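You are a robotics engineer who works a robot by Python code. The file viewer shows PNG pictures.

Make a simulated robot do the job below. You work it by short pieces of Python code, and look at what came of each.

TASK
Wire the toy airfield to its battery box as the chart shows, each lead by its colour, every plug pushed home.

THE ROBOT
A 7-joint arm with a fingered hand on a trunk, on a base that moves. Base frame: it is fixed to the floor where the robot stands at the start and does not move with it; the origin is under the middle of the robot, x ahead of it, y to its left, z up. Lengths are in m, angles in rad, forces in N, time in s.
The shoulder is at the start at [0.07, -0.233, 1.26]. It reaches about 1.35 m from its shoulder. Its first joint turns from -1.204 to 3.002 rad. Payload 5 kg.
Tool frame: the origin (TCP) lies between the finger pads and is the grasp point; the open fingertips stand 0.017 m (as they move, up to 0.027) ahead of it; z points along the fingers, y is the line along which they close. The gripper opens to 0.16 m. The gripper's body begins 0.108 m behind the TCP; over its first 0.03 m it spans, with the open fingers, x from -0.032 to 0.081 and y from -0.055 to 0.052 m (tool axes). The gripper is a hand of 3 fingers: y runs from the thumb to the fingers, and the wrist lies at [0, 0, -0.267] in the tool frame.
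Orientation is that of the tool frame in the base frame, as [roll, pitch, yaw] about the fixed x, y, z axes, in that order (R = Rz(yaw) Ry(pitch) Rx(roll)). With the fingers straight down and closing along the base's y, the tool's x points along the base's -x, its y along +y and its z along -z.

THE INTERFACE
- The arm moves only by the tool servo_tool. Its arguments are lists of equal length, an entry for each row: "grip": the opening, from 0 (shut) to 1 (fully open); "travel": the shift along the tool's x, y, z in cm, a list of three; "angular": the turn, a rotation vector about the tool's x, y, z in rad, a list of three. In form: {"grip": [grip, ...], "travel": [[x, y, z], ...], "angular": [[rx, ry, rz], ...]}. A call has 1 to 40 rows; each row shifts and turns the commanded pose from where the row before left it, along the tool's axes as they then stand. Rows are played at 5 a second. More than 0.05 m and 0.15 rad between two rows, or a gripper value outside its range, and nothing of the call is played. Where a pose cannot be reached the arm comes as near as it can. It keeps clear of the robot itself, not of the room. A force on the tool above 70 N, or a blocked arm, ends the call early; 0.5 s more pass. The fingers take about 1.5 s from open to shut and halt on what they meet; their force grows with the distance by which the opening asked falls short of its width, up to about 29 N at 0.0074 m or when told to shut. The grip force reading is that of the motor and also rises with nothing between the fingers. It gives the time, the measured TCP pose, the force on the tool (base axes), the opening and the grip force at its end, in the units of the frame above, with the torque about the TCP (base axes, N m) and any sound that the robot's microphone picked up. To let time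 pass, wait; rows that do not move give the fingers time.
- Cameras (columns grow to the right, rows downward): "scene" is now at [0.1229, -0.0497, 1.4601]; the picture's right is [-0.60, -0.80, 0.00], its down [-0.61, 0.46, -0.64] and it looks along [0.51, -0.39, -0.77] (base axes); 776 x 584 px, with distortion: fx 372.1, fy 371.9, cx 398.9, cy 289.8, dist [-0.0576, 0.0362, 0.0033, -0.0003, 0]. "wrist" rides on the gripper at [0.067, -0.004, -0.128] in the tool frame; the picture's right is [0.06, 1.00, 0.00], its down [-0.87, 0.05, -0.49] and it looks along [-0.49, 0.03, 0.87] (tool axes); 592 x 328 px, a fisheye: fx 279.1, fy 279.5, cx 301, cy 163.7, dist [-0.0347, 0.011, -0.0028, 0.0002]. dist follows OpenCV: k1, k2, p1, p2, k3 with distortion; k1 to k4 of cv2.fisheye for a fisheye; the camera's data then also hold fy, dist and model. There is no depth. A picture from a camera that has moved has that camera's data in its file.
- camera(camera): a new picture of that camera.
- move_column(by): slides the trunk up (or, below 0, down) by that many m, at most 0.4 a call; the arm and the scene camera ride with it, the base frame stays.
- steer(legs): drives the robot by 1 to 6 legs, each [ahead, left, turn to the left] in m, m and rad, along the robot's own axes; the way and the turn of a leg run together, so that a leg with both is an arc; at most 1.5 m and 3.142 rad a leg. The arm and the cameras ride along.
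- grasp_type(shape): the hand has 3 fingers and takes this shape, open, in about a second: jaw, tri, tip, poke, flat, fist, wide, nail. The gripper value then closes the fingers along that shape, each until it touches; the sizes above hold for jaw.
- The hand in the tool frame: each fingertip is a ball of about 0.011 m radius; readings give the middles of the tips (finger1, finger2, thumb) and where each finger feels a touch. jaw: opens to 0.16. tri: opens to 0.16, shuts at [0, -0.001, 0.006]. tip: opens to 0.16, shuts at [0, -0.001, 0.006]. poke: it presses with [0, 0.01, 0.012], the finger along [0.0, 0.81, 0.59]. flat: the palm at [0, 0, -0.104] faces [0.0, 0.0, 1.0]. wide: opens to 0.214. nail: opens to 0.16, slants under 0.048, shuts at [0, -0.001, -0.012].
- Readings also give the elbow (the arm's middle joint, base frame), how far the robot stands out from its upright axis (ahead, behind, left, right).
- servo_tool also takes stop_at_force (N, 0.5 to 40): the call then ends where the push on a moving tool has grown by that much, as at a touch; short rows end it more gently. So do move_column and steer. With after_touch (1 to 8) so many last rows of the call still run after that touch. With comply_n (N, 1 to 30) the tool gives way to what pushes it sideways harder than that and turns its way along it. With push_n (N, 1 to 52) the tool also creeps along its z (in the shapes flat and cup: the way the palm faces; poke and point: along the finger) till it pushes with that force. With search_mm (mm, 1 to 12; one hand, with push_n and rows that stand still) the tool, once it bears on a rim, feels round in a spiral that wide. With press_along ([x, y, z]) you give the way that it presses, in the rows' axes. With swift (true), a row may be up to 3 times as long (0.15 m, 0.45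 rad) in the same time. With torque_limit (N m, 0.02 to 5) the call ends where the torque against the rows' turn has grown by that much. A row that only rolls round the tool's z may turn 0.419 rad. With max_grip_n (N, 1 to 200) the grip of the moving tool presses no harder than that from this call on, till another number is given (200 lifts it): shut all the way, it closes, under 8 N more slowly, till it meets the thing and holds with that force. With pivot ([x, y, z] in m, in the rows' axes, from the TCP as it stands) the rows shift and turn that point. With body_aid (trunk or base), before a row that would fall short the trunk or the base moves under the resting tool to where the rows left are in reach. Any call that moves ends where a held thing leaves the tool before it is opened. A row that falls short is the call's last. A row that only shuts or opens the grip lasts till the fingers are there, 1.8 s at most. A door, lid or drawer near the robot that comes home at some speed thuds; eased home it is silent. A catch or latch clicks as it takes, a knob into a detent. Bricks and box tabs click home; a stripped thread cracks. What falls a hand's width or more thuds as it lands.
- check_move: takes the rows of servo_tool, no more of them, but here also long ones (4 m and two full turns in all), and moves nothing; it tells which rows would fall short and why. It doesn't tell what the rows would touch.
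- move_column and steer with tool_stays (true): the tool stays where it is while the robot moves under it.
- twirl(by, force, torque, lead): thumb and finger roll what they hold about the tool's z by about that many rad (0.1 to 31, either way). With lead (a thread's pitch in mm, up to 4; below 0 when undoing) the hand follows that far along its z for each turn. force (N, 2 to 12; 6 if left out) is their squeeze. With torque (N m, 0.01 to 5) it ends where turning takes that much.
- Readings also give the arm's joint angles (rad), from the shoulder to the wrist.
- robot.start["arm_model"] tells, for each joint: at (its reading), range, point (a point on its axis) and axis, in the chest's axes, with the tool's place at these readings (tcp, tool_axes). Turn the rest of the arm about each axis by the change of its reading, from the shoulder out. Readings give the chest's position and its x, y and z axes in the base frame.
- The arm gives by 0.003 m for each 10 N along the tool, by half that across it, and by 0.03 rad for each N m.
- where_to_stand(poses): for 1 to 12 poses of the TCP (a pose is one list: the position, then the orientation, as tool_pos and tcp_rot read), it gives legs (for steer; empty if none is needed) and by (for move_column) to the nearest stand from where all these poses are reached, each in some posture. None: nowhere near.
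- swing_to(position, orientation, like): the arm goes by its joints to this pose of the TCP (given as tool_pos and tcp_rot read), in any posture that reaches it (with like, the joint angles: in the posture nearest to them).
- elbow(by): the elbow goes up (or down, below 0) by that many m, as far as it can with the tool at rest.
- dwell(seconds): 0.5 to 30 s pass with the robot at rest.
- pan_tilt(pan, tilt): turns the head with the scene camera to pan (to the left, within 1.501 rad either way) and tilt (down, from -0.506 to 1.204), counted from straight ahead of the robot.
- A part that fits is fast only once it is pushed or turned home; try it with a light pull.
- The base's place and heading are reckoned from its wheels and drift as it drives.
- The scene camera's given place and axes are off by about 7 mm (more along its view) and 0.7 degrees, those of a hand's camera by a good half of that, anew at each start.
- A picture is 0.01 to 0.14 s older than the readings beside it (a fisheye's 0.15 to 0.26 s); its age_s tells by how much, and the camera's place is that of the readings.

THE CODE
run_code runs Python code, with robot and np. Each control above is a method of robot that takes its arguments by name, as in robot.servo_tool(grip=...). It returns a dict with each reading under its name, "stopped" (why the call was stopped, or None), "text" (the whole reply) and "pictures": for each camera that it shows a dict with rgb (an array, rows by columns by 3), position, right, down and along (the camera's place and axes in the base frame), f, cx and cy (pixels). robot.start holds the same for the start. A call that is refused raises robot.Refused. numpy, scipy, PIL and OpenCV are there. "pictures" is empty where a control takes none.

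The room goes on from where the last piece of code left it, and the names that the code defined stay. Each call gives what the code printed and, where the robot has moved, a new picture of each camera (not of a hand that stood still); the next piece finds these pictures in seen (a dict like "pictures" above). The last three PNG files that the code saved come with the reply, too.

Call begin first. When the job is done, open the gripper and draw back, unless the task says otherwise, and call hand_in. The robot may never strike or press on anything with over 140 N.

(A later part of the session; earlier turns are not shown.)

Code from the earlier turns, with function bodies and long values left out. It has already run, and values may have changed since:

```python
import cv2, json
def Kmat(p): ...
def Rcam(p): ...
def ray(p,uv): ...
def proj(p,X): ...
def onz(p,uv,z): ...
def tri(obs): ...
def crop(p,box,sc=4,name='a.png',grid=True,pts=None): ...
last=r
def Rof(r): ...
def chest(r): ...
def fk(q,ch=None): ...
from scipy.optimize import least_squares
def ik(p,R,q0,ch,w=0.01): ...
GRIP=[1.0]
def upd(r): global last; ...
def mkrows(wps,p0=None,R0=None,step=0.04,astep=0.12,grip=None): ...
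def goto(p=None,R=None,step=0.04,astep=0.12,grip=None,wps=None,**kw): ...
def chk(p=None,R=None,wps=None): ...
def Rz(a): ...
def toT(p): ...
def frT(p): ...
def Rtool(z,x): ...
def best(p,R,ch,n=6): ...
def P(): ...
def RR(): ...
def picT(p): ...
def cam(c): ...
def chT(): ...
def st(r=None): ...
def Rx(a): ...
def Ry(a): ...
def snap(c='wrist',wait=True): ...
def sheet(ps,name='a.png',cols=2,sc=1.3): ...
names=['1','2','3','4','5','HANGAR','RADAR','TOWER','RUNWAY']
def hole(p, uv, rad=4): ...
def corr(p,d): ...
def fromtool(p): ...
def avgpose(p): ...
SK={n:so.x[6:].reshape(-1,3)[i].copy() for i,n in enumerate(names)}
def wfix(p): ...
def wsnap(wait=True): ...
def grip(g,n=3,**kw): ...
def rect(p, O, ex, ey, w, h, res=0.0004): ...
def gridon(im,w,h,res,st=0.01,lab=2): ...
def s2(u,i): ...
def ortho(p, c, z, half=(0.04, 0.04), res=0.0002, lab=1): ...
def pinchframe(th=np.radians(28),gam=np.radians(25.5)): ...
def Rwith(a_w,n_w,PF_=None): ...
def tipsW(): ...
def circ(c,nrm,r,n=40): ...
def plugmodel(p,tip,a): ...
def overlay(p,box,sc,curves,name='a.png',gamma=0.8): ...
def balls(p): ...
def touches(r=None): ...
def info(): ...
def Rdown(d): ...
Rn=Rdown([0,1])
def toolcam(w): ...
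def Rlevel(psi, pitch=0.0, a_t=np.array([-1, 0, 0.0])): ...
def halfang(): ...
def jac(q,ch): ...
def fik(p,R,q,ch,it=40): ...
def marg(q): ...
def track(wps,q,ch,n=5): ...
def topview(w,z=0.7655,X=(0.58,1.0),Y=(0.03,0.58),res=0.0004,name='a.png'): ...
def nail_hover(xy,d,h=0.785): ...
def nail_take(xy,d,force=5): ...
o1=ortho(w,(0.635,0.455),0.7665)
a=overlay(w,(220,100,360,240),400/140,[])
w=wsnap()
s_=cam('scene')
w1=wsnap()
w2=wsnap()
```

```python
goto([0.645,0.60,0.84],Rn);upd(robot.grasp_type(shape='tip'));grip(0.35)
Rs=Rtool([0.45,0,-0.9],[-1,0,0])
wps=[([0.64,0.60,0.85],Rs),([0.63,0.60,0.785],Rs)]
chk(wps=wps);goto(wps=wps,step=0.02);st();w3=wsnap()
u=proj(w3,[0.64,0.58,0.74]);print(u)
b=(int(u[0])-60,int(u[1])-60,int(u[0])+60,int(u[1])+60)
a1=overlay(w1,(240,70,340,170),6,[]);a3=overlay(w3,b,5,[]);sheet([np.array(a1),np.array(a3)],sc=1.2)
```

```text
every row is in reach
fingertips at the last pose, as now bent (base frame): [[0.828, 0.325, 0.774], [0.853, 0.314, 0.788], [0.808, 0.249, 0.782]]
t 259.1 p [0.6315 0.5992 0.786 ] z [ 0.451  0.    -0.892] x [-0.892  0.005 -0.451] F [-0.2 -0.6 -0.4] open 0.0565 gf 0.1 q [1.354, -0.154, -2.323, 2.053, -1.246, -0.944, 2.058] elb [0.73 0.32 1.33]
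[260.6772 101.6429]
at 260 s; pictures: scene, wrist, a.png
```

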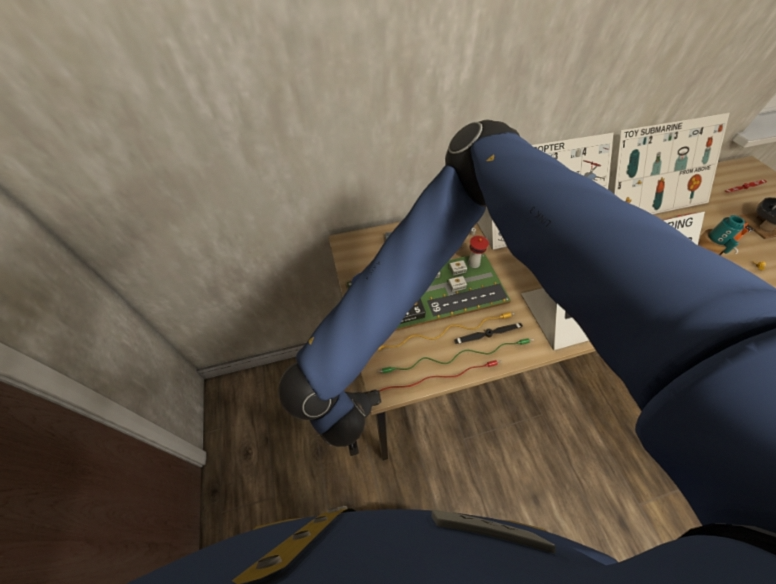

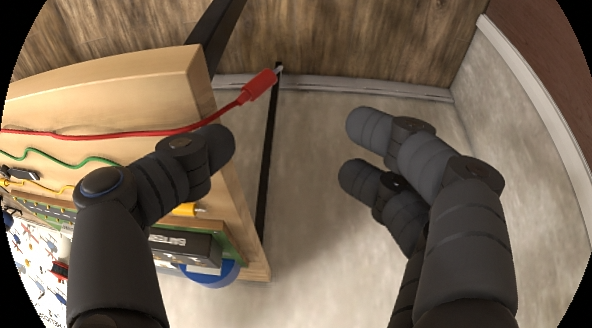

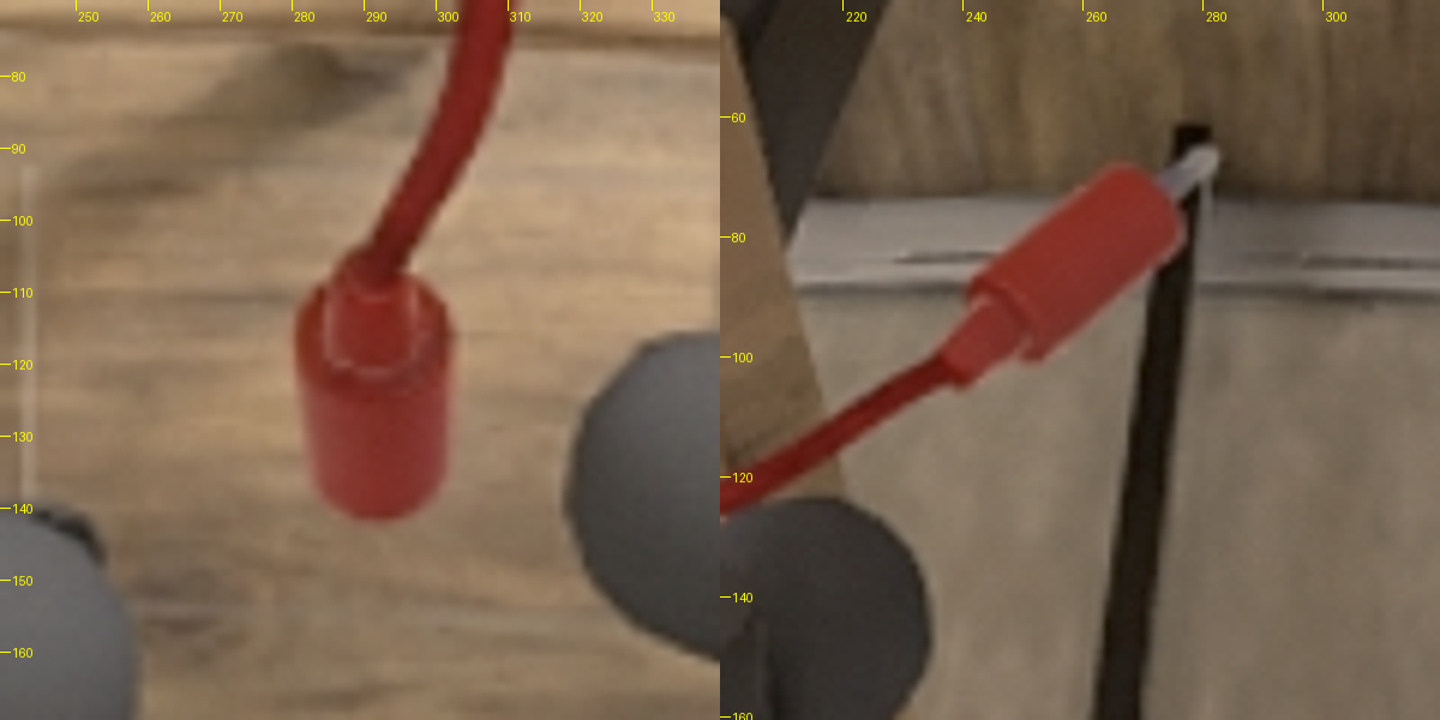

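```python
LP=0.0135 # pin length
def colormask(rgb,col):
    h=cv2.cvtColor(rgb,cv2.COLOR_RGB2HSV).astype(float);H,S,Vv=h[...,0]*2,h[...,1]/255,h[...,2]/255
    c,wd,s0={'red':(0,12,.45),'green':(125,35,.3),'yellow':(42,10,.68),'blue':(222,22,.35)}[col]
    dh=np.abs((H-c+180)%360-180)
    return np.clip((wd-dh)/4+.5,0,1)*np.clip((S-s0)/.12+.5,0,1)*np.clip((Vv-.1)/.05,0,1)
def plugmodel(p,tip,a):
    a=np.array(a,float);a/=np.linalg.norm(a);L=[]
    s=np.cross(a,tip-p['position']);s/=np.linalg.norm(s)
    for s0,s1,r in [(0,LP,.002),(LP,LP+.024,.0065),(LP+.024,LP+.032,.0033)]:
        for k in (s0,s1): L.append(circ(tip-a*k,a,r))
        for sg in (-1,1): L.append(np.array([tip-a*s0+sg*r*s,tip-a*s1+sg*r*s]))
    return L
from scipy.spatial import ConvexHull
def sdist(hullpts,XY):
    eq=ConvexHull(hullpts).equations
    return (XY@eq[:,:2].T+eq[:,2]).max(1)
def fitplug(views,col,tip0,a0,fixz=None,prior=0.01,aprior=0.5):
    a0=np.array(a0,float);a0/=np.linalg.norm(a0);e1=np.cross(a0,[0.0,0,1] if abs(a0[2])<.95 else [1.,0,0]);e1/=np.linalg.norm(e1);e2=np.cross(a0,e1)
    c0=np.array(tip0)-a0*(LP+.012);D=[]
    for p in views:
        u=proj(p,c0);rad=int(0.03/np.linalg.norm(c0-p['position'])*p['f'])
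        H,W=p['rgb'].shape[:2]
        Y,X=np.mgrid[max(0,int(u[1])-rad):min(H,int(u[1])+rad),max(0,int(u[0])-rad):min(W,int(u[0])+rad)]
        m=colormask(p['rgb'],col)[Y,X].ravel()
        rgb=p['rgb'][Y,X].reshape(-1,3).astype(float);grey=((rgb.max(1)-rgb.min(1))<0.2*rgb.max(1)+4)&(rgb.max(1)<150)
        D.append((p,np.c_[X.ravel(),Y.ravel()].astype(float),m,np.where(grey,0.1,1.0)))
    def un(x):
        c=c0+x[:3];a=a0+x[3]*e1+x[4]*e2
        if fixz is not None: c[2]=fixz;a[2]=0
        return c,a/np.linalg.norm(a)
    def f(x,sg):
        c,a=un(x);R=[]
        for p,XY,m,wt in D:
            d1=sdist(proj(p,np.vstack([circ(c+a*.012,a,.0064,20),circ(c-a*.012,a,.0064,20)])),XY)
            d2=sdist(proj(p,np.vstack([circ(c-a*.012,a,.0035,12),circ(c-a*.020,a,.003,12)])),XY)
            s=1/(1+np.exp(np.clip(np.minimum(d1,d2)/sg,-30,30)));R.append((s-m)*wt)
        return np.concatenate(R+[x[:3]/prior,x[3:]/aprior])
    x=np.zeros(5)
    for sg in [2.5,1.0,0.5]: x=least_squares(f,x,args=(sg,),x_scale=[.002]*3+[.1]*2,diff_step=None,max_nfev=25).x
    c,a=un(x);return c+a*(LP+.012),a
def showfit(views,tip,a,name='a.png',extra=None,half=55,sc=5):
    ims=[]
    for p in views:
        u=proj(p,tip-a*0.02);b=(int(u[0])-half,int(u[1])-half,int(u[0])+half,int(u[1])+half)
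        ims.append(np.array(overlay(p,b,sc,plugmodel(p,tip,a)+(extra or []),name)))
    sheet(ims,name,cols=min(3,len(ims)),sc=1)
X1,e=tri([(w1,(291,107)),(w3,(238,102))]);print(X1,e)
a0=np.array([0,.7,-.7]);tip,ap=fitplug([w1,w2,w3],'red',X1+a0*0.0455,a0);print(tip,ap);showfit([w1,w2,w3],tip,ap)
```

```text
[0.6459 0.5635 0.7348] [array([-0.5,  1.1]), array([-0.9, -0.3])]
[0.6437 0.5894 0.6969] [-0.0398  0.5484 -0.8353]
at 260 s; pictures: a.png
```

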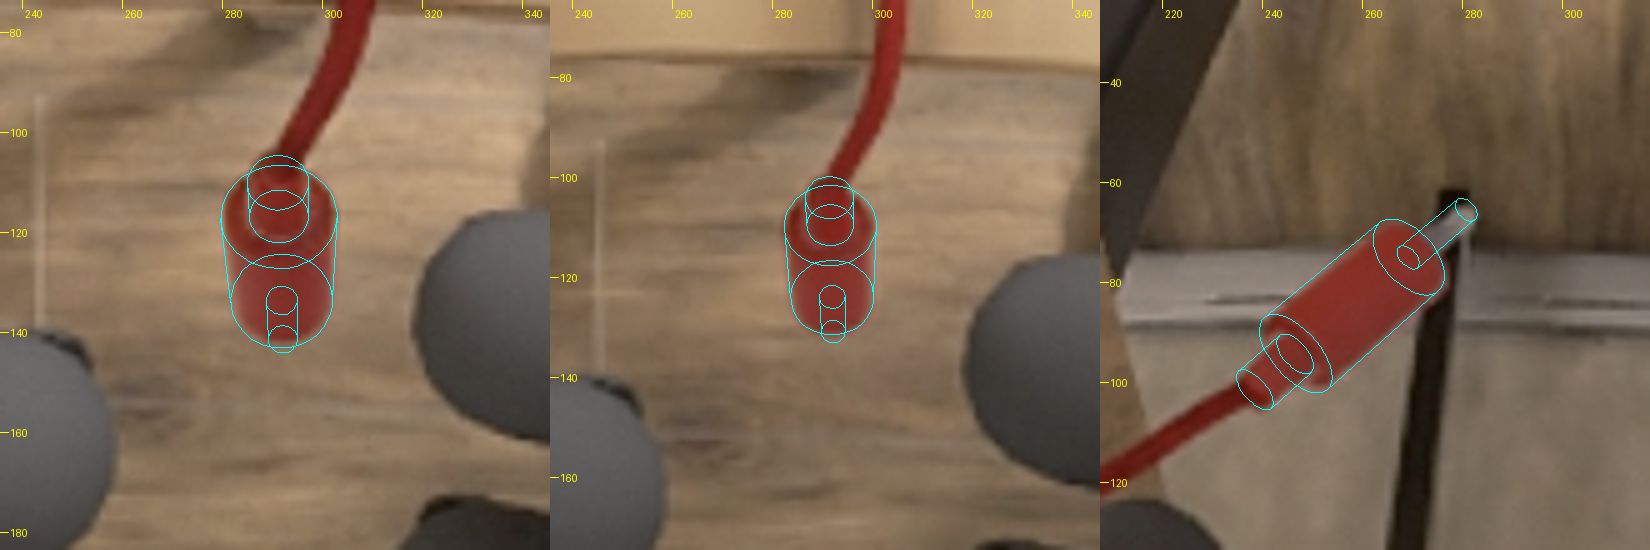

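```python
goto([0.64,0.60,0.84],Rs,step=0.02);goto([0.645,0.577,0.83],Rn);grip(0.2)
goto([0.6455,0.577,0.79],Rn,step=0.02);w4=wsnap()
tip,ap=fitplug([w1,w3,w4],'red',tip,ap);print(tip,ap)
g=tip-ap*(LP+0.0125);print(g)
r=goto([g[0]+0.001,max(g[1],0.5755),g[2]+0.006],Rn,step=0.004,stop_at_force=3);info()
w5=wsnap();showfit([w4,w5],tip,ap,extra=balls(w5),half=70)
```

```text
[0.6438 0.5892 0.6968] [-0.0339  0.5417 -0.8399]
[0.6447 0.5752 0.7186]
t 270.6 p [0.6457 0.576  0.7246] F [0.2 0.2 0.4] op 0.0336 gf 0.0 tips [[0.0147, 0.0258, 0.0055], [-0.0151, 0.0269, 0.0059], [-0.0002, -0.0285, 0.0052]] touch None h [-0.0408 -0.0414 -0.0406] {}
at 271 s; pictures: scene, wrist, a.png
```

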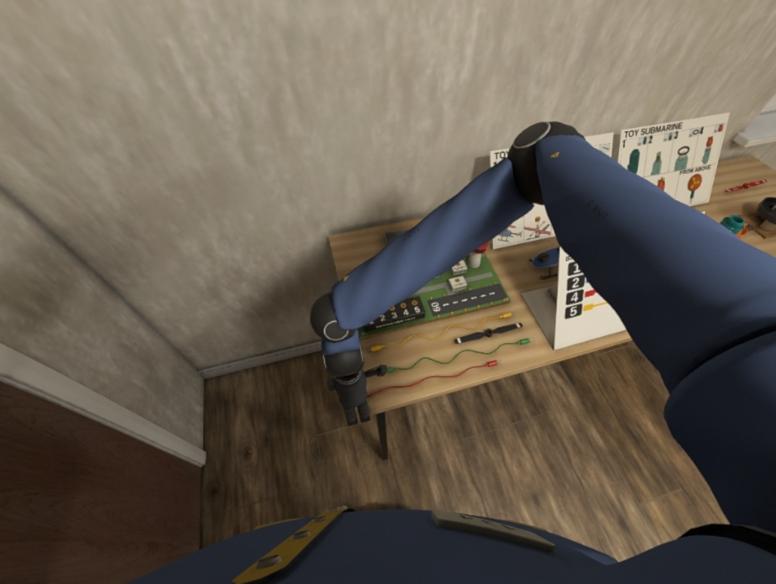

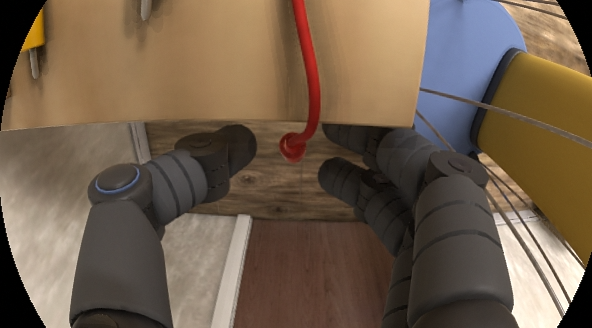

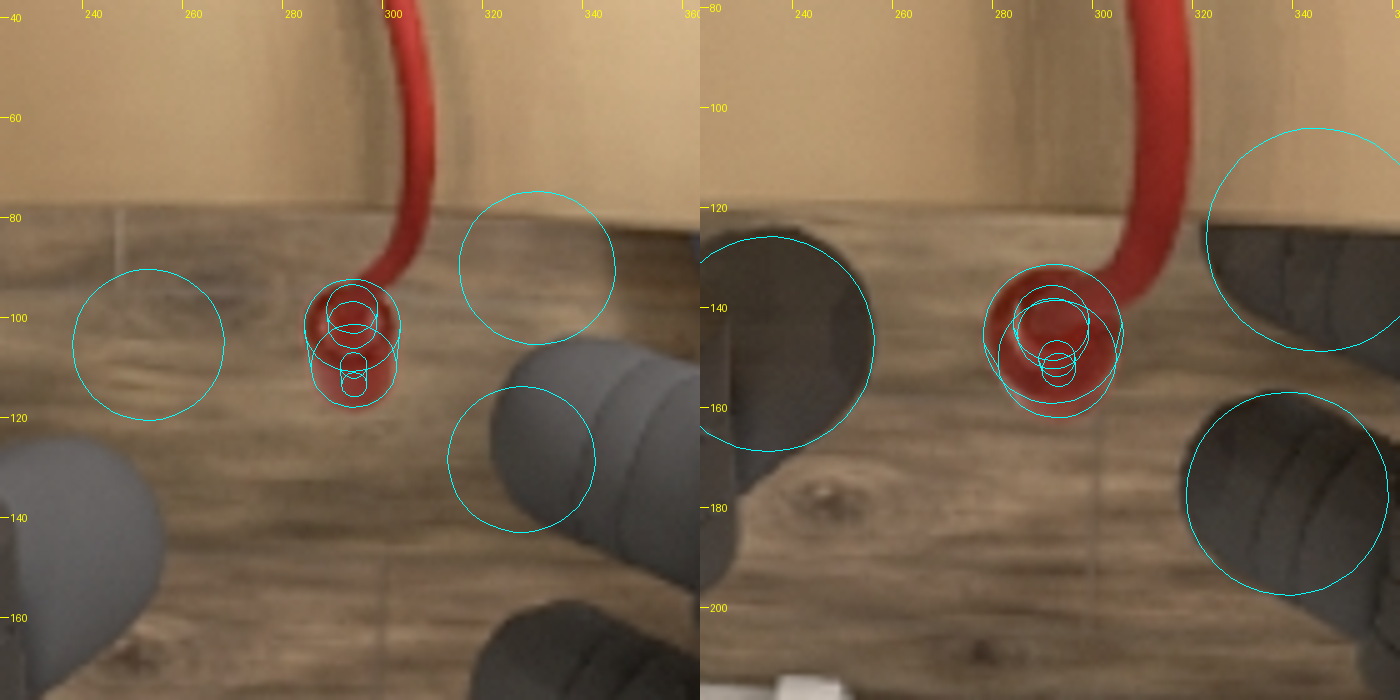

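```python
grip(0.08,n=3,max_grip_n=5);info();wa=wsnap()
grip(0.0,n=5,max_grip_n=5);info();wb=wsnap();upd(robot.dwell(seconds=2));info();wc=wsnap()
sheet([np.array(overlay(x,(230,90,360,210),4.5,[])) for x in (wa,wb,wc)],cols=3,sc=1)
```

```text
t 272.4 p [0.6456 0.5761 0.7248] F [-0.4  0.8  0. ] op 0.014 gf 0.1 tips [[0.015, 0.0174, 0.006], [-0.0148, 0.0174, 0.0063], [0.0, -0.0184, 0.0042]] touch None h [-0.0411 -0.0416 -0.0394] {}
t 274.5 p [0.6456 0.576  0.7247] F [-0.8 -1.   0.4] op 0.0014 gf 3.3 tips [[0.015, 0.0135, 0.0067], [-0.015, 0.0094, 0.0057], [0.0002, -0.0114, 0.005]] touch [[0.0085, 0.0075, 0.0038], [-0.0056, 0.0074, 0.0097], [0.0018, -0.0016, 0.0058]] h [-0.0419 -0.0411 -0.0403] {}
t 277.1 p [0.6456 0.576  0.7247] F [-0.1  0.5 -0.2] op 0.0015 gf 3.3 tips [[0.015, 0.0135, 0.0067], [-0.015, 0.0094, 0.0057], [0.0002, -0.0114, 0.005]] touch [[0.0083, 0.008, 0.0046], [-0.0059, 0.0065, 0.0089], [0.0022, -0.0021, 0.0055]] h [-0.0419 -0.0411 -0.0403] {}
at 278 s; pictures: scene, wrist, a.png
```

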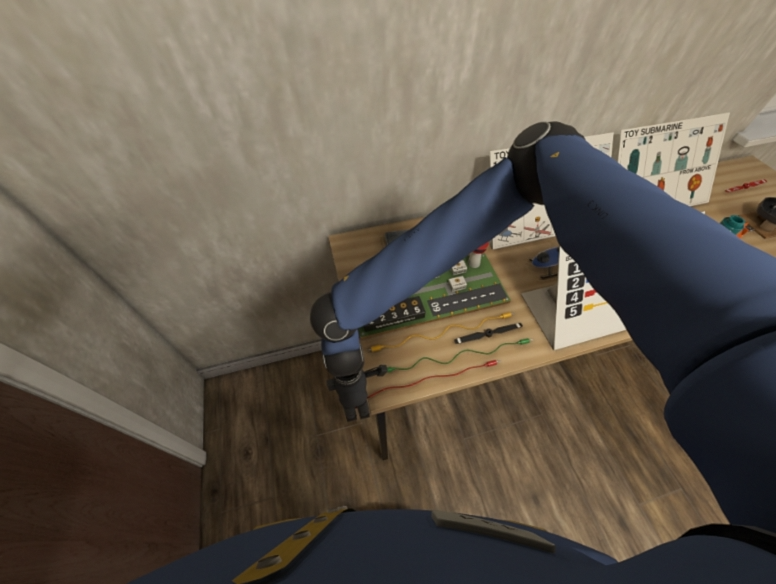

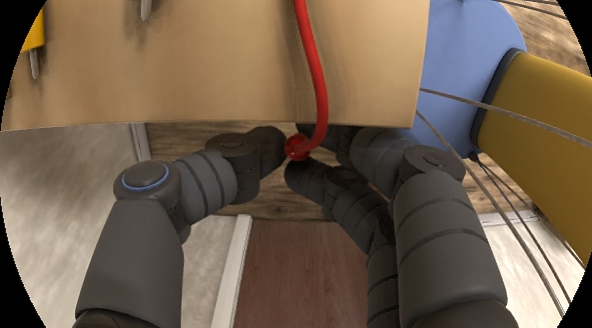

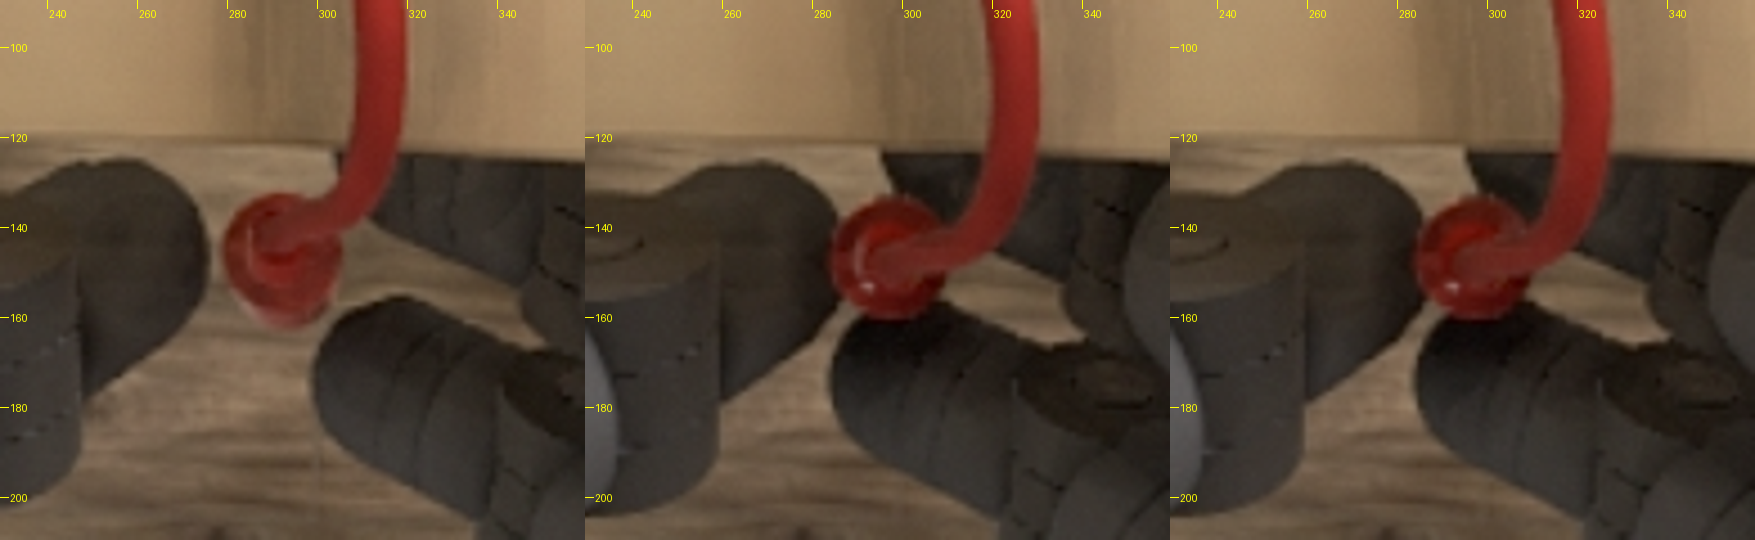

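```python
wt=toolcam(wc);a_t=ray(wt,(297.3,146.5));print(a_t,np.degrees(np.arccos(a_t[2])))
r=goto(P()+[0,0.004,0.02],step=0.005);r=goto([0.66,0.57,0.80],step=0.008);r=goto([0.70,0.54,0.86],step=0.01);info()
def Rplug(a_t,yaw):
    # plug axis down; tool x heading = yaw
    a=np.array(a_t,float);a/=np.linalg.norm(a);f=np.array([1.,0,0]);f=f-a*(f@a);f/=np.linalg.norm(f)
    A=np.array([a,f,np.cross(a,f)]).T
    aw=np.array([0,0,-1.]);fw=np.array([np.cos(yaw),np.sin(yaw),0]);return np.array([aw,fw,np.cross(aw,fw)]).T@A.T
for yaw in [-1.57,-1.2,-0.8]:
    R=Rplug(a_t,yaw);print(yaw)
    chk(wps=[([0.80,0.47,0.88],R),(SK['4']+[0,0,0.06],R),(SK['4']+[0,0,0.02],R)])
    q,e,pts=fik(SK['4']+[0,0,0.02],R,last['joint angles'],chT());print(q.round(2),e,pts[3])
w=wsnap()
```

```text
[-0.4497  0.0281  0.8928] 26.778033432488503
t 283.1 p [0.6997 0.541  0.8612] F [-0.2 -0.4  0.5] op 0.0009 gf 3.1 tips [[0.0151, 0.0124, 0.0065], [-0.015, 0.0094, 0.0057], [0.0002, -0.0114, 0.005]] touch [[0.0079, 0.0078, 0.0039], [-0.0058, 0.0067, 0.0091], [0.0023, -0.0029, 0.0049]] h [0.0948 0.0954 0.0962] {}
-1.57
every row is in reach
fingertips at the last pose, as now bent (base frame): [[0.92, 0.004, 0.82], [0.935, 0.028, 0.809], [0.949, 0.007, 0.816]]
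[ 1.43  0.03 -2.1   1.49 -1.47 -0.28 -0.27] 0.0030790377958002354 [0.7237 0.2207 1.3656]
-1.2
every row is in reach
fingertips at the last pose, as now bent (base frame): [[0.925, -0.002, 0.82], [0.93, 0.026, 0.809], [0.951, 0.011, 0.816]]
[ 1.42  0.09 -2.1   1.62 -1.42 -0.47 -0.55] 1.2520191084971742e-15 [0.7154 0.1903 1.3636]
-0.8
every row is in reach
fingertips at the last pose, as now bent (base frame): [[0.932, -0.006, 0.82], [0.927, 0.022, 0.809], [0.951, 0.016, 0.816]]
[ 1.42  0.18 -2.1   1.75 -1.3  -0.65 -0.95] 1.293286421495267e-15 [0.6982 0.141  1.3617]
at 284 s; pictures: scene, wrist
```

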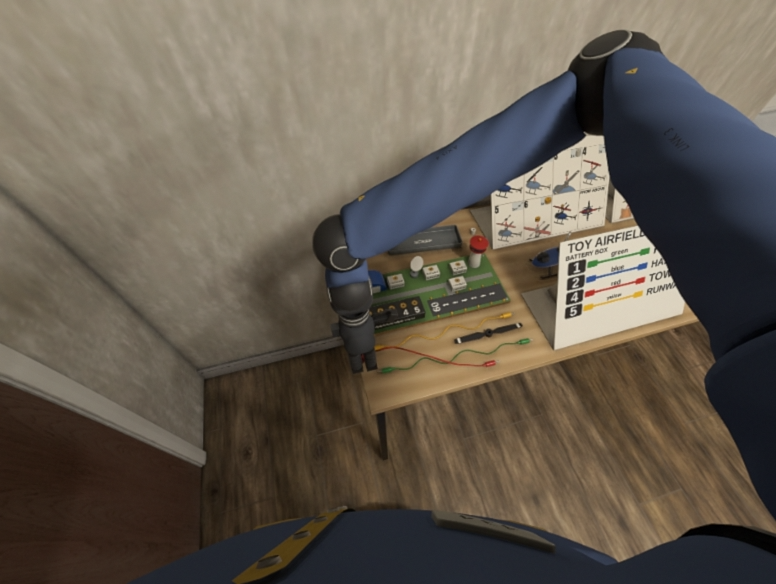

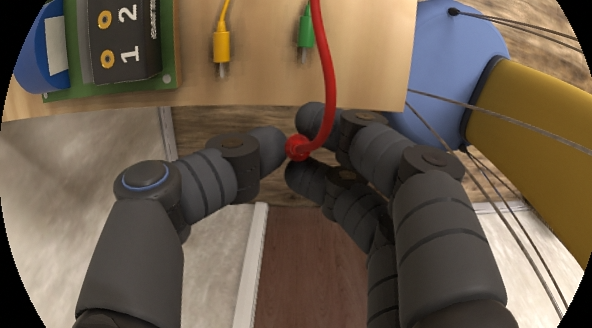

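```python
tip_t=wt['position']+a_t*0.167;print(tip_t)
Ri=Rplug(a_t,-1.4)
def at_tip(Xw,R): return np.array(Xw)-R@tip_t
r=goto(wps=[([0.78,0.48,0.89],Rplug(a_t,-1.5)),(at_tip(SK['4']+[0,0,0.04],Ri),Ri)],step=0.012,astep=0.06);info();st()
w=wsnap()
def socks(ns=names): return [circ(SK[n],[0,0,1],0.0065) for n in ns]+[circ(SK[n],[0,0,1],0.002) for n in ns]
overlay(w,(200,40,400,260),5,socks());
```

```text
[-0.01    0.0039  0.0295]
t 287.7 p [0.8512 0.4037 0.8705] F [ 0.2 -0.2 -0.9] op 0.001 gf 5.2 tips [[0.0151, 0.0124, 0.0065], [-0.0151, 0.008, 0.0045], [0.0001, -0.0102, 0.0039]] touch [[0.0079, 0.0091, 0.0034], [-0.0065, 0.0073, 0.0074], [0.0006, -0.0012, 0.0051]] h [0.1111 0.0994 0.1074] {}
t 287.7 p [0.8512 0.4037 0.8705] z [ 0.11  -0.44  -0.891] x [ 0.148 -0.88   0.452] F [ 0.2 -0.2 -0.9] open 0.001 gf 5.2 q [1.644, -0.054, -2.316, 1.662, -1.262, -0.161, -0.272] elb [0.74 0.26 1.48]
at 289 s; pictures: scene, wrist, a.png
```

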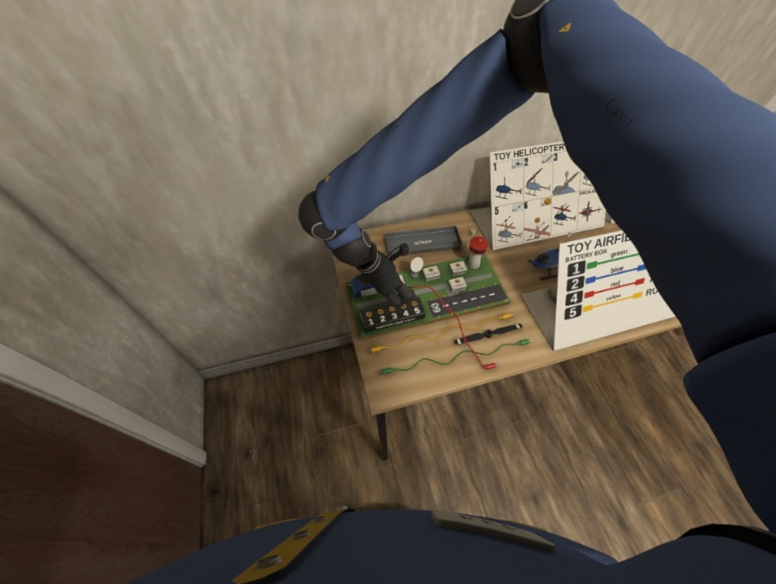

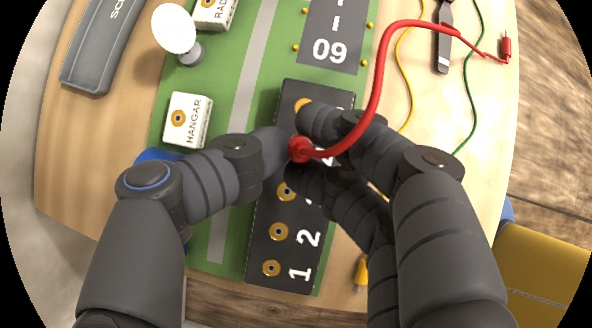

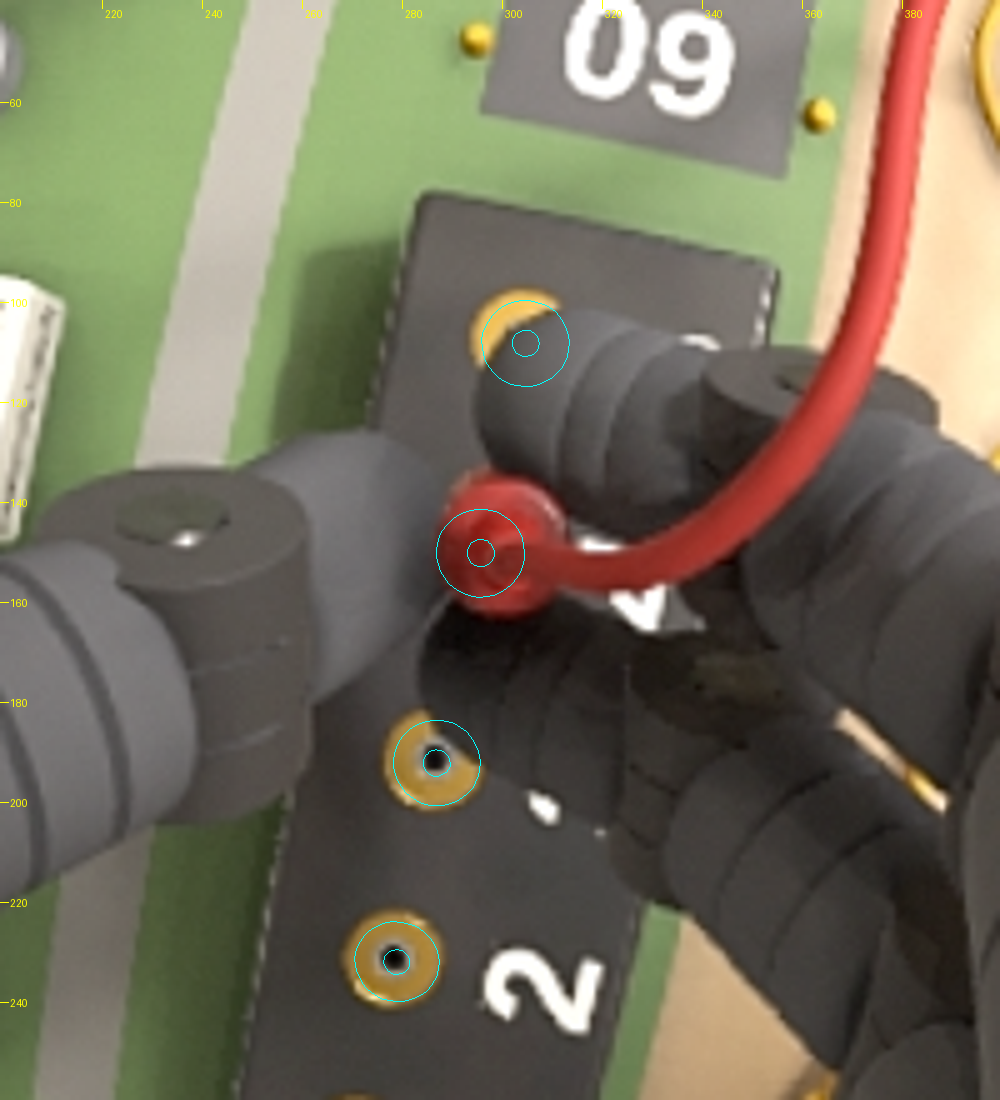

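```python
w=wsnap();wt=toolcam(w);info()
tp,aa=fitplug([wt],'red',tip_t,a_t,prior=0.002,aprior=0.3);print(tp,aa)
a=overlay(wt,(275,122,325,172),14,[],gamma=0.7);b=overlay(wt,(275,122,325,172),14,plugmodel(wt,tp,aa),gamma=0.7);sheet([np.array(a),np.array(b)],sc=1)
```

```text
t 292.1 p [0.851  0.4037 0.8705] F [ 1.  -0.4  0.4] op 0.001 gf 4.7 tips [[0.0151, 0.0124, 0.0065], [-0.0151, 0.008, 0.0045], [0.0001, -0.0102, 0.0039]] touch [[0.0078, 0.0086, 0.0034], [-0.0068, 0.0074, 0.0082], [0.0015, -0.0013, 0.0053]] h [0.1111 0.0994 0.1074] {}
[-0.0056 -0.0079  0.0126] [-0.4225 -0.7765  0.4675]
at 292 s; pictures: scene, wrist, a.png
```

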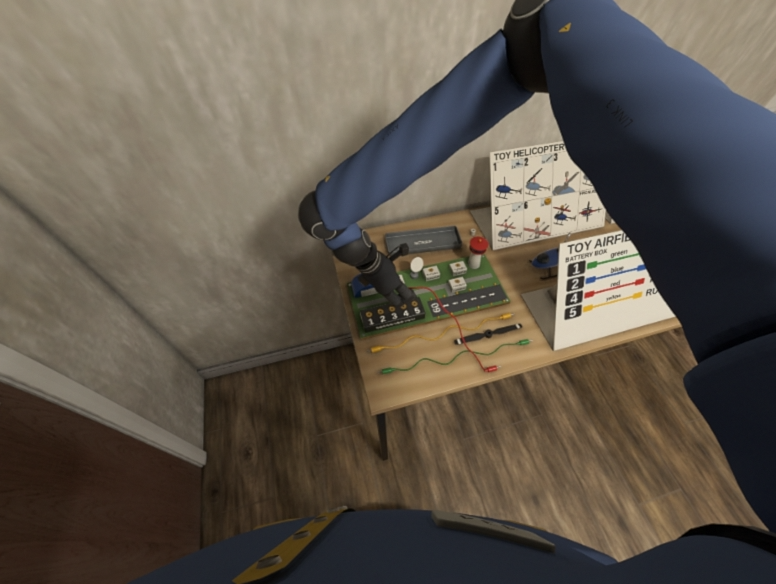

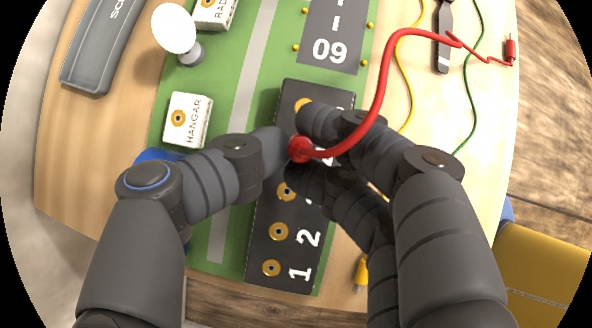

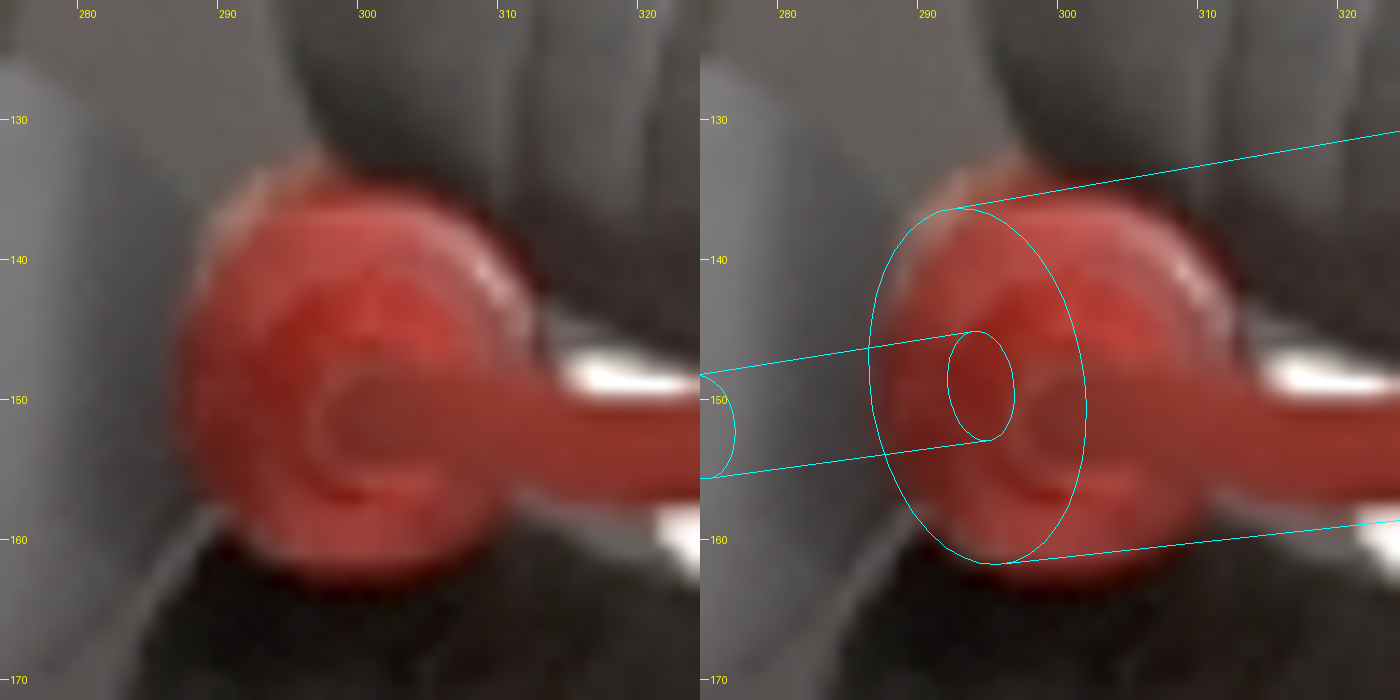

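```python
def axis_from(wt,rear,front,s=0.134):
    A=wt['position']+ray(wt,rear)*s;d=ray(wt,front);o=wt['position']-A
    b=o@d;t=-b+np.sqrt(b*b-(o@o-0.024**2));B=wt['position']+d*t;a=(B-A)/0.024
    return B+a*LP,a
tip_t,a_t=axis_from(wt,(299.8,149.2),(299,143.8));print(tip_t,a_t,np.degrees(np.arccos(a_t[2])))
def sockfix(w,ns):
    # mean offset of seen holes against the map, in this picture's frame
    d=[]
    for n in ns:
        h=hole(w,proj(w,SK[n]))
        if h is not None: d.append(onz(w,h,SK[n][2])-SK[n])
    print('offsets',np.array(d).round(4).tolist());return np.median(d,0)
Ri=Rplug(a_t,-1.4)
goto(at_tip(SK['4']+[0,0,0.010],Ri),Ri,step=0.008,astep=0.04);w=wsnap();info()
off=sockfix(w,['1','2','HANGAR']);print('tip now',P()+RR()@tip_t,'target',SK['4']+off)
overlay(w,(240,90,360,210),7,socks()+plugmodel(w,P()+RR()@tip_t,RR()@a_t));
```

```text
[-0.0092  0.0054  0.0349] [-0.3425  0.0108  0.9394] 20.041779337208652
t 297.1 p [0.8536 0.4066 0.8461] F [ 0.2 -0.5  0. ] op 0.001 gf 5.6 tips [[0.0151, 0.0124, 0.0065], [-0.0151, 0.008, 0.0045], [0.0001, -0.0102, 0.0039]] touch [[0.0082, 0.0086, 0.0038], [-0.0066, 0.0071, 0.0082], [0.0013, -0.0006, 0.0052]] h [0.0851 0.0767 0.0825] {}
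offsets [[0.0012, -0.0007, 0.0], [0.0007, -0.0005, 0.0], [-0.0007, -0.0007, 0.0]]
tip now [0.8491 0.4025 0.8102] target [0.8498 0.4007 0.8001]
at 297 s; pictures: scene, wrist, a.png
```

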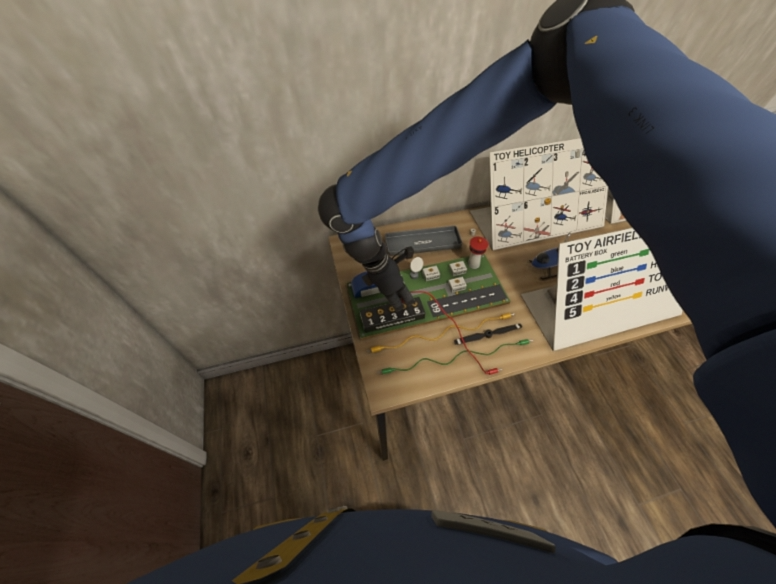

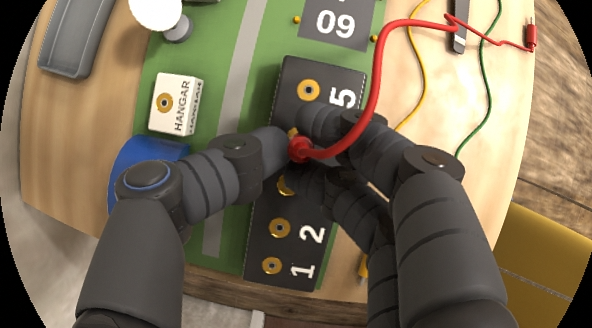

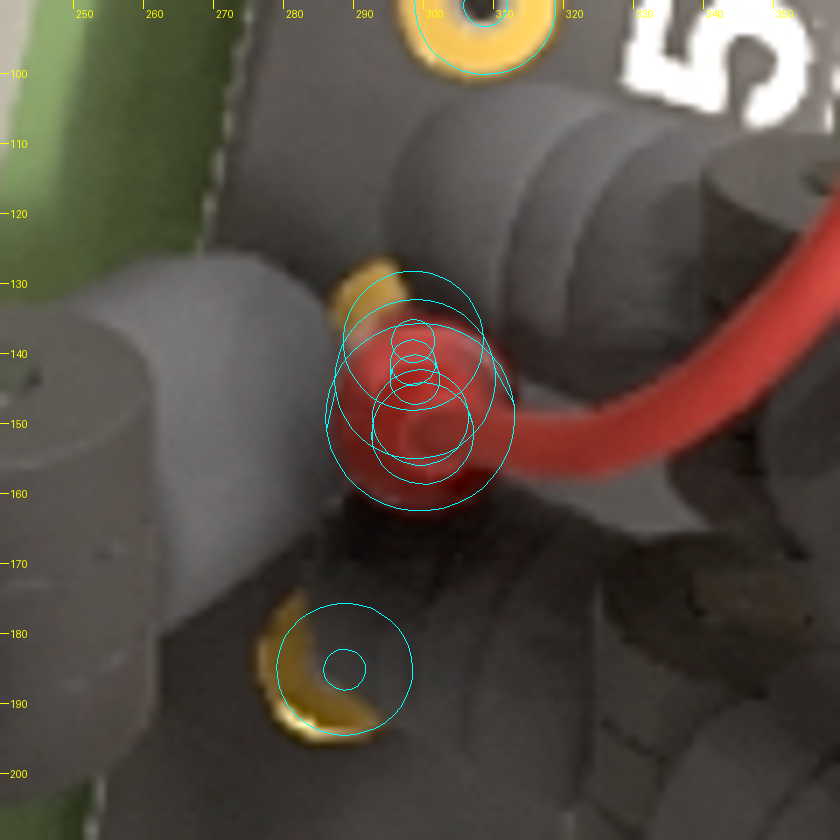

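```python
def set_inhand(wt,tip,a):
    global tip_c,a_c,tip_t,a_t
    tip_t,a_t=tip,a;tip_c=Rcam(wt).T@(tip-wt['position']);a_c=Rcam(wt).T@a
set_inhand(wt,tip_t,a_t)
def tipw(w): return w['position']+Rcam(w)@tip_c
e=SK['4']+off-tipw(w);print(e)
def rel(dv,step=0.002,**kw): return goto(P()+np.array(dv),step=step,**kw)
rel([e[0],e[1],-0.004],step=0.002);w=wsnap();off=sockfix(w,['1','2','5']);print(SK['4']+off-tipw(w))
r=rel([0,0,-0.016],step=0.001,stop_at_force=2);info();w=wsnap();print(SK['4']+off-tipw(w));info()
overlay(w,(240,90,360,210),7,socks()+plugmodel(w,tipw(w),Rcam(w)@a_c));
```

```text
[ 0.0009 -0.0018 -0.0101]
offsets [[0.0007, -0.0008, 0.0], [0.0004, -0.0006, 0.0], [0.0005, -0.0008, 0.0]]
[ 0.0005  0.0002 -0.0058]
STOPPED: stopped in row 16: the force on the tool changed by as much as was asked; the commanded pose now lies on the row's line, as far along as the tool got
t 306.5 p [0.854  0.4045 0.8286] F [ 0.2  0.1 -0.2] op 0.0012 gf 4.9 tips [[0.0152, 0.0123, 0.0065], [-0.0151, 0.008, 0.0045], [0.0001, -0.0102, 0.0039]] touch [[0.0084, 0.0073, 0.004], [-0.0072, 0.0074, 0.0086], [0.0009, 0.0, 0.0039]] h [0.0676 0.0592 0.065 ] {}
[-0.0004  0.0004  0.0068]
t 307.0 p [0.854  0.4046 0.8287] F [-0.7  0.3 -0.2] op 0.0012 gf 4.4 tips [[0.0141, 0.012, 0.0066], [-0.0151, 0.008, 0.0045], [0.0001, -0.0102, 0.0039]] touch [[0.0089, 0.0073, 0.0038], [-0.007, 0.0071, 0.0082], [0.0009, 0.0004, 0.0055]] h [0.0672 0.0593 0.0651] {}
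at 307 s; pictures: scene, wrist, a.png
```

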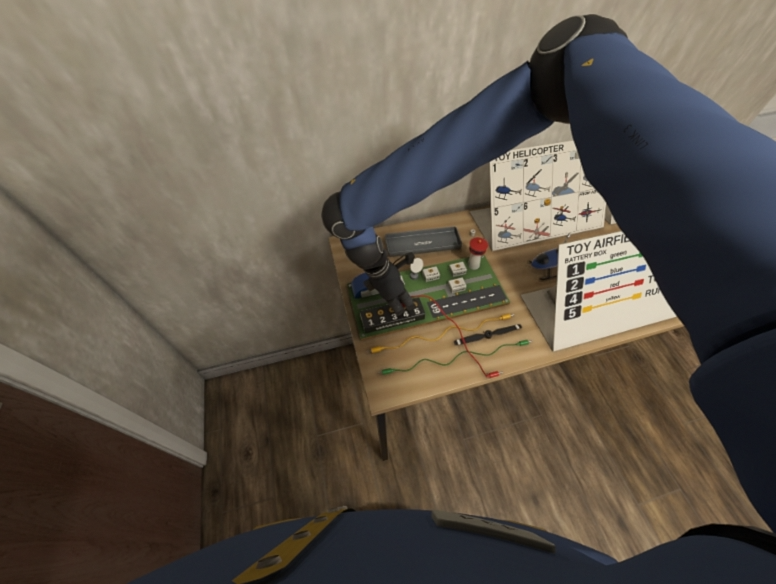

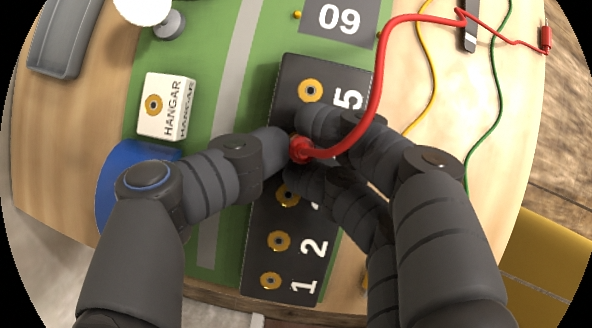

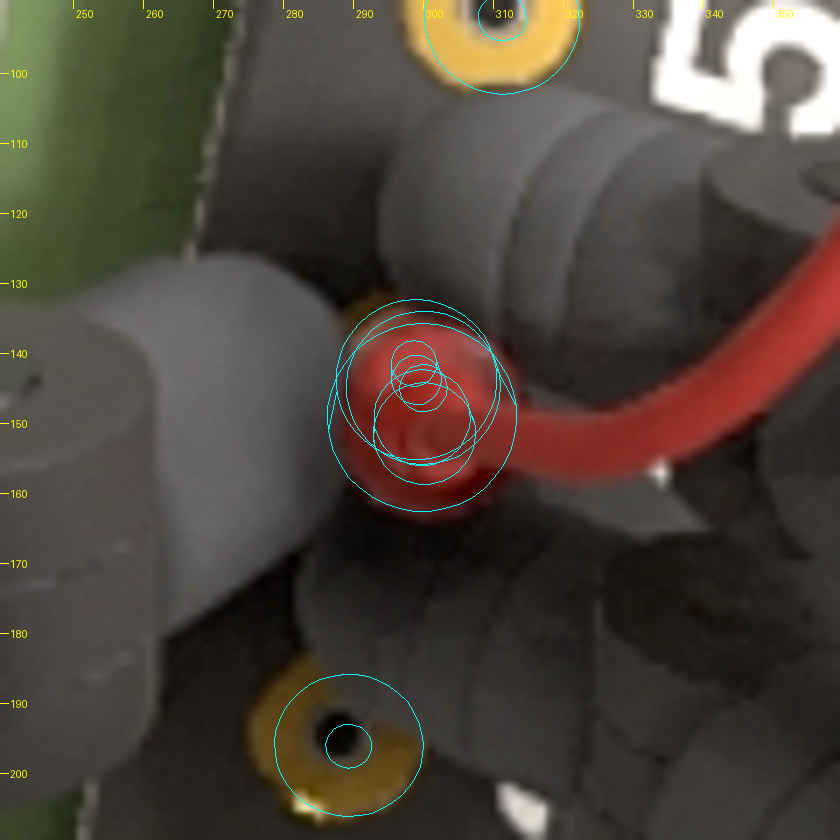

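```python
def pushlog(n,dz=0.001,fmax=15):
    for i in range(n):
        R=RR();tv=(R.T@np.array([0,0,-dz])*100).tolist()
        r=upd(robot.servo_tool(grip=[GRIP[0]]*4,travel=[tv,[0,0,0],[0,0,0],[0,0,0]],angular=[[0,0,0]]*4))
        F=toT(r['wrist_force'])
        ex=[l for l in r['text'].split('\n') if any(k in l for k in ['click','sound','heard','snap','mean'])]
        print(i,'z %.4f'%P()[2],'F',F.round(1),'gf',r['gripper_force'],r.get('touch'),ex)
        if F[2]>fmax or r['stopped']: break
pushlog(6)
w=wsnap();print(SK['4']+off-tipw(w));overlay(w,(240,90,360,210),7,[]);
```

```text
0 z 0.8286 F [-0.5  1.  -0.3] gf 5.1 [[0.0082, 0.0082, 0.004], [-0.0071, 0.0076, 0.0083], [0.0009, 0.0004, 0.0054]] ['mean force: [0.27, 0.19, 0.21]']
1 z 0.8279 F [-0.   0.8  1.8] gf 4.9 [[0.0077, 0.0079, 0.0039], [-0.0076, 0.0072, 0.0078], [0.0014, 0.0, 0.0036]] ['mean force: [0.0, 0.56, 2.6]']
2 z 0.8266 F [-1.   0.9  4.3] gf 4.2 [[0.0085, 0.008, 0.0039], [-0.0064, 0.0066, 0.0081], [0.0015, 0.0003, 0.0031]] ['mean force: [0.41, 1.0, 3.41]']
3 z 0.8245 F [ 1.1 -0.4  1.8] gf 4.7 [[0.0079, 0.008, 0.0041], [-0.0074, 0.0069, 0.0087], [0.0007, -0.0003, 0.0038]] ['mean force: [0.52, 0.62, 2.5]']
4 z 0.8241 F [0.1 0.2 2.7] gf 4.7 [[0.0077, 0.0084, 0.0039], [-0.0079, 0.0063, 0.0089], [0.0015, -0.0003, 0.0055]] ['mean force: [0.85, 0.7, 2.66]']
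5 z 0.8240 F [0.2 0.2 2.8] gf 5.6 [[0.0077, 0.0076, 0.004], [-0.0126, 0.0059, 0.0107], [0.0009, -0.0003, 0.0038]] ['mean force: [0.69, 0.31, 3.33]']
[-0.0007  0.0002  0.0112]
at 313 s; pictures: scene, wrist, a.png
```

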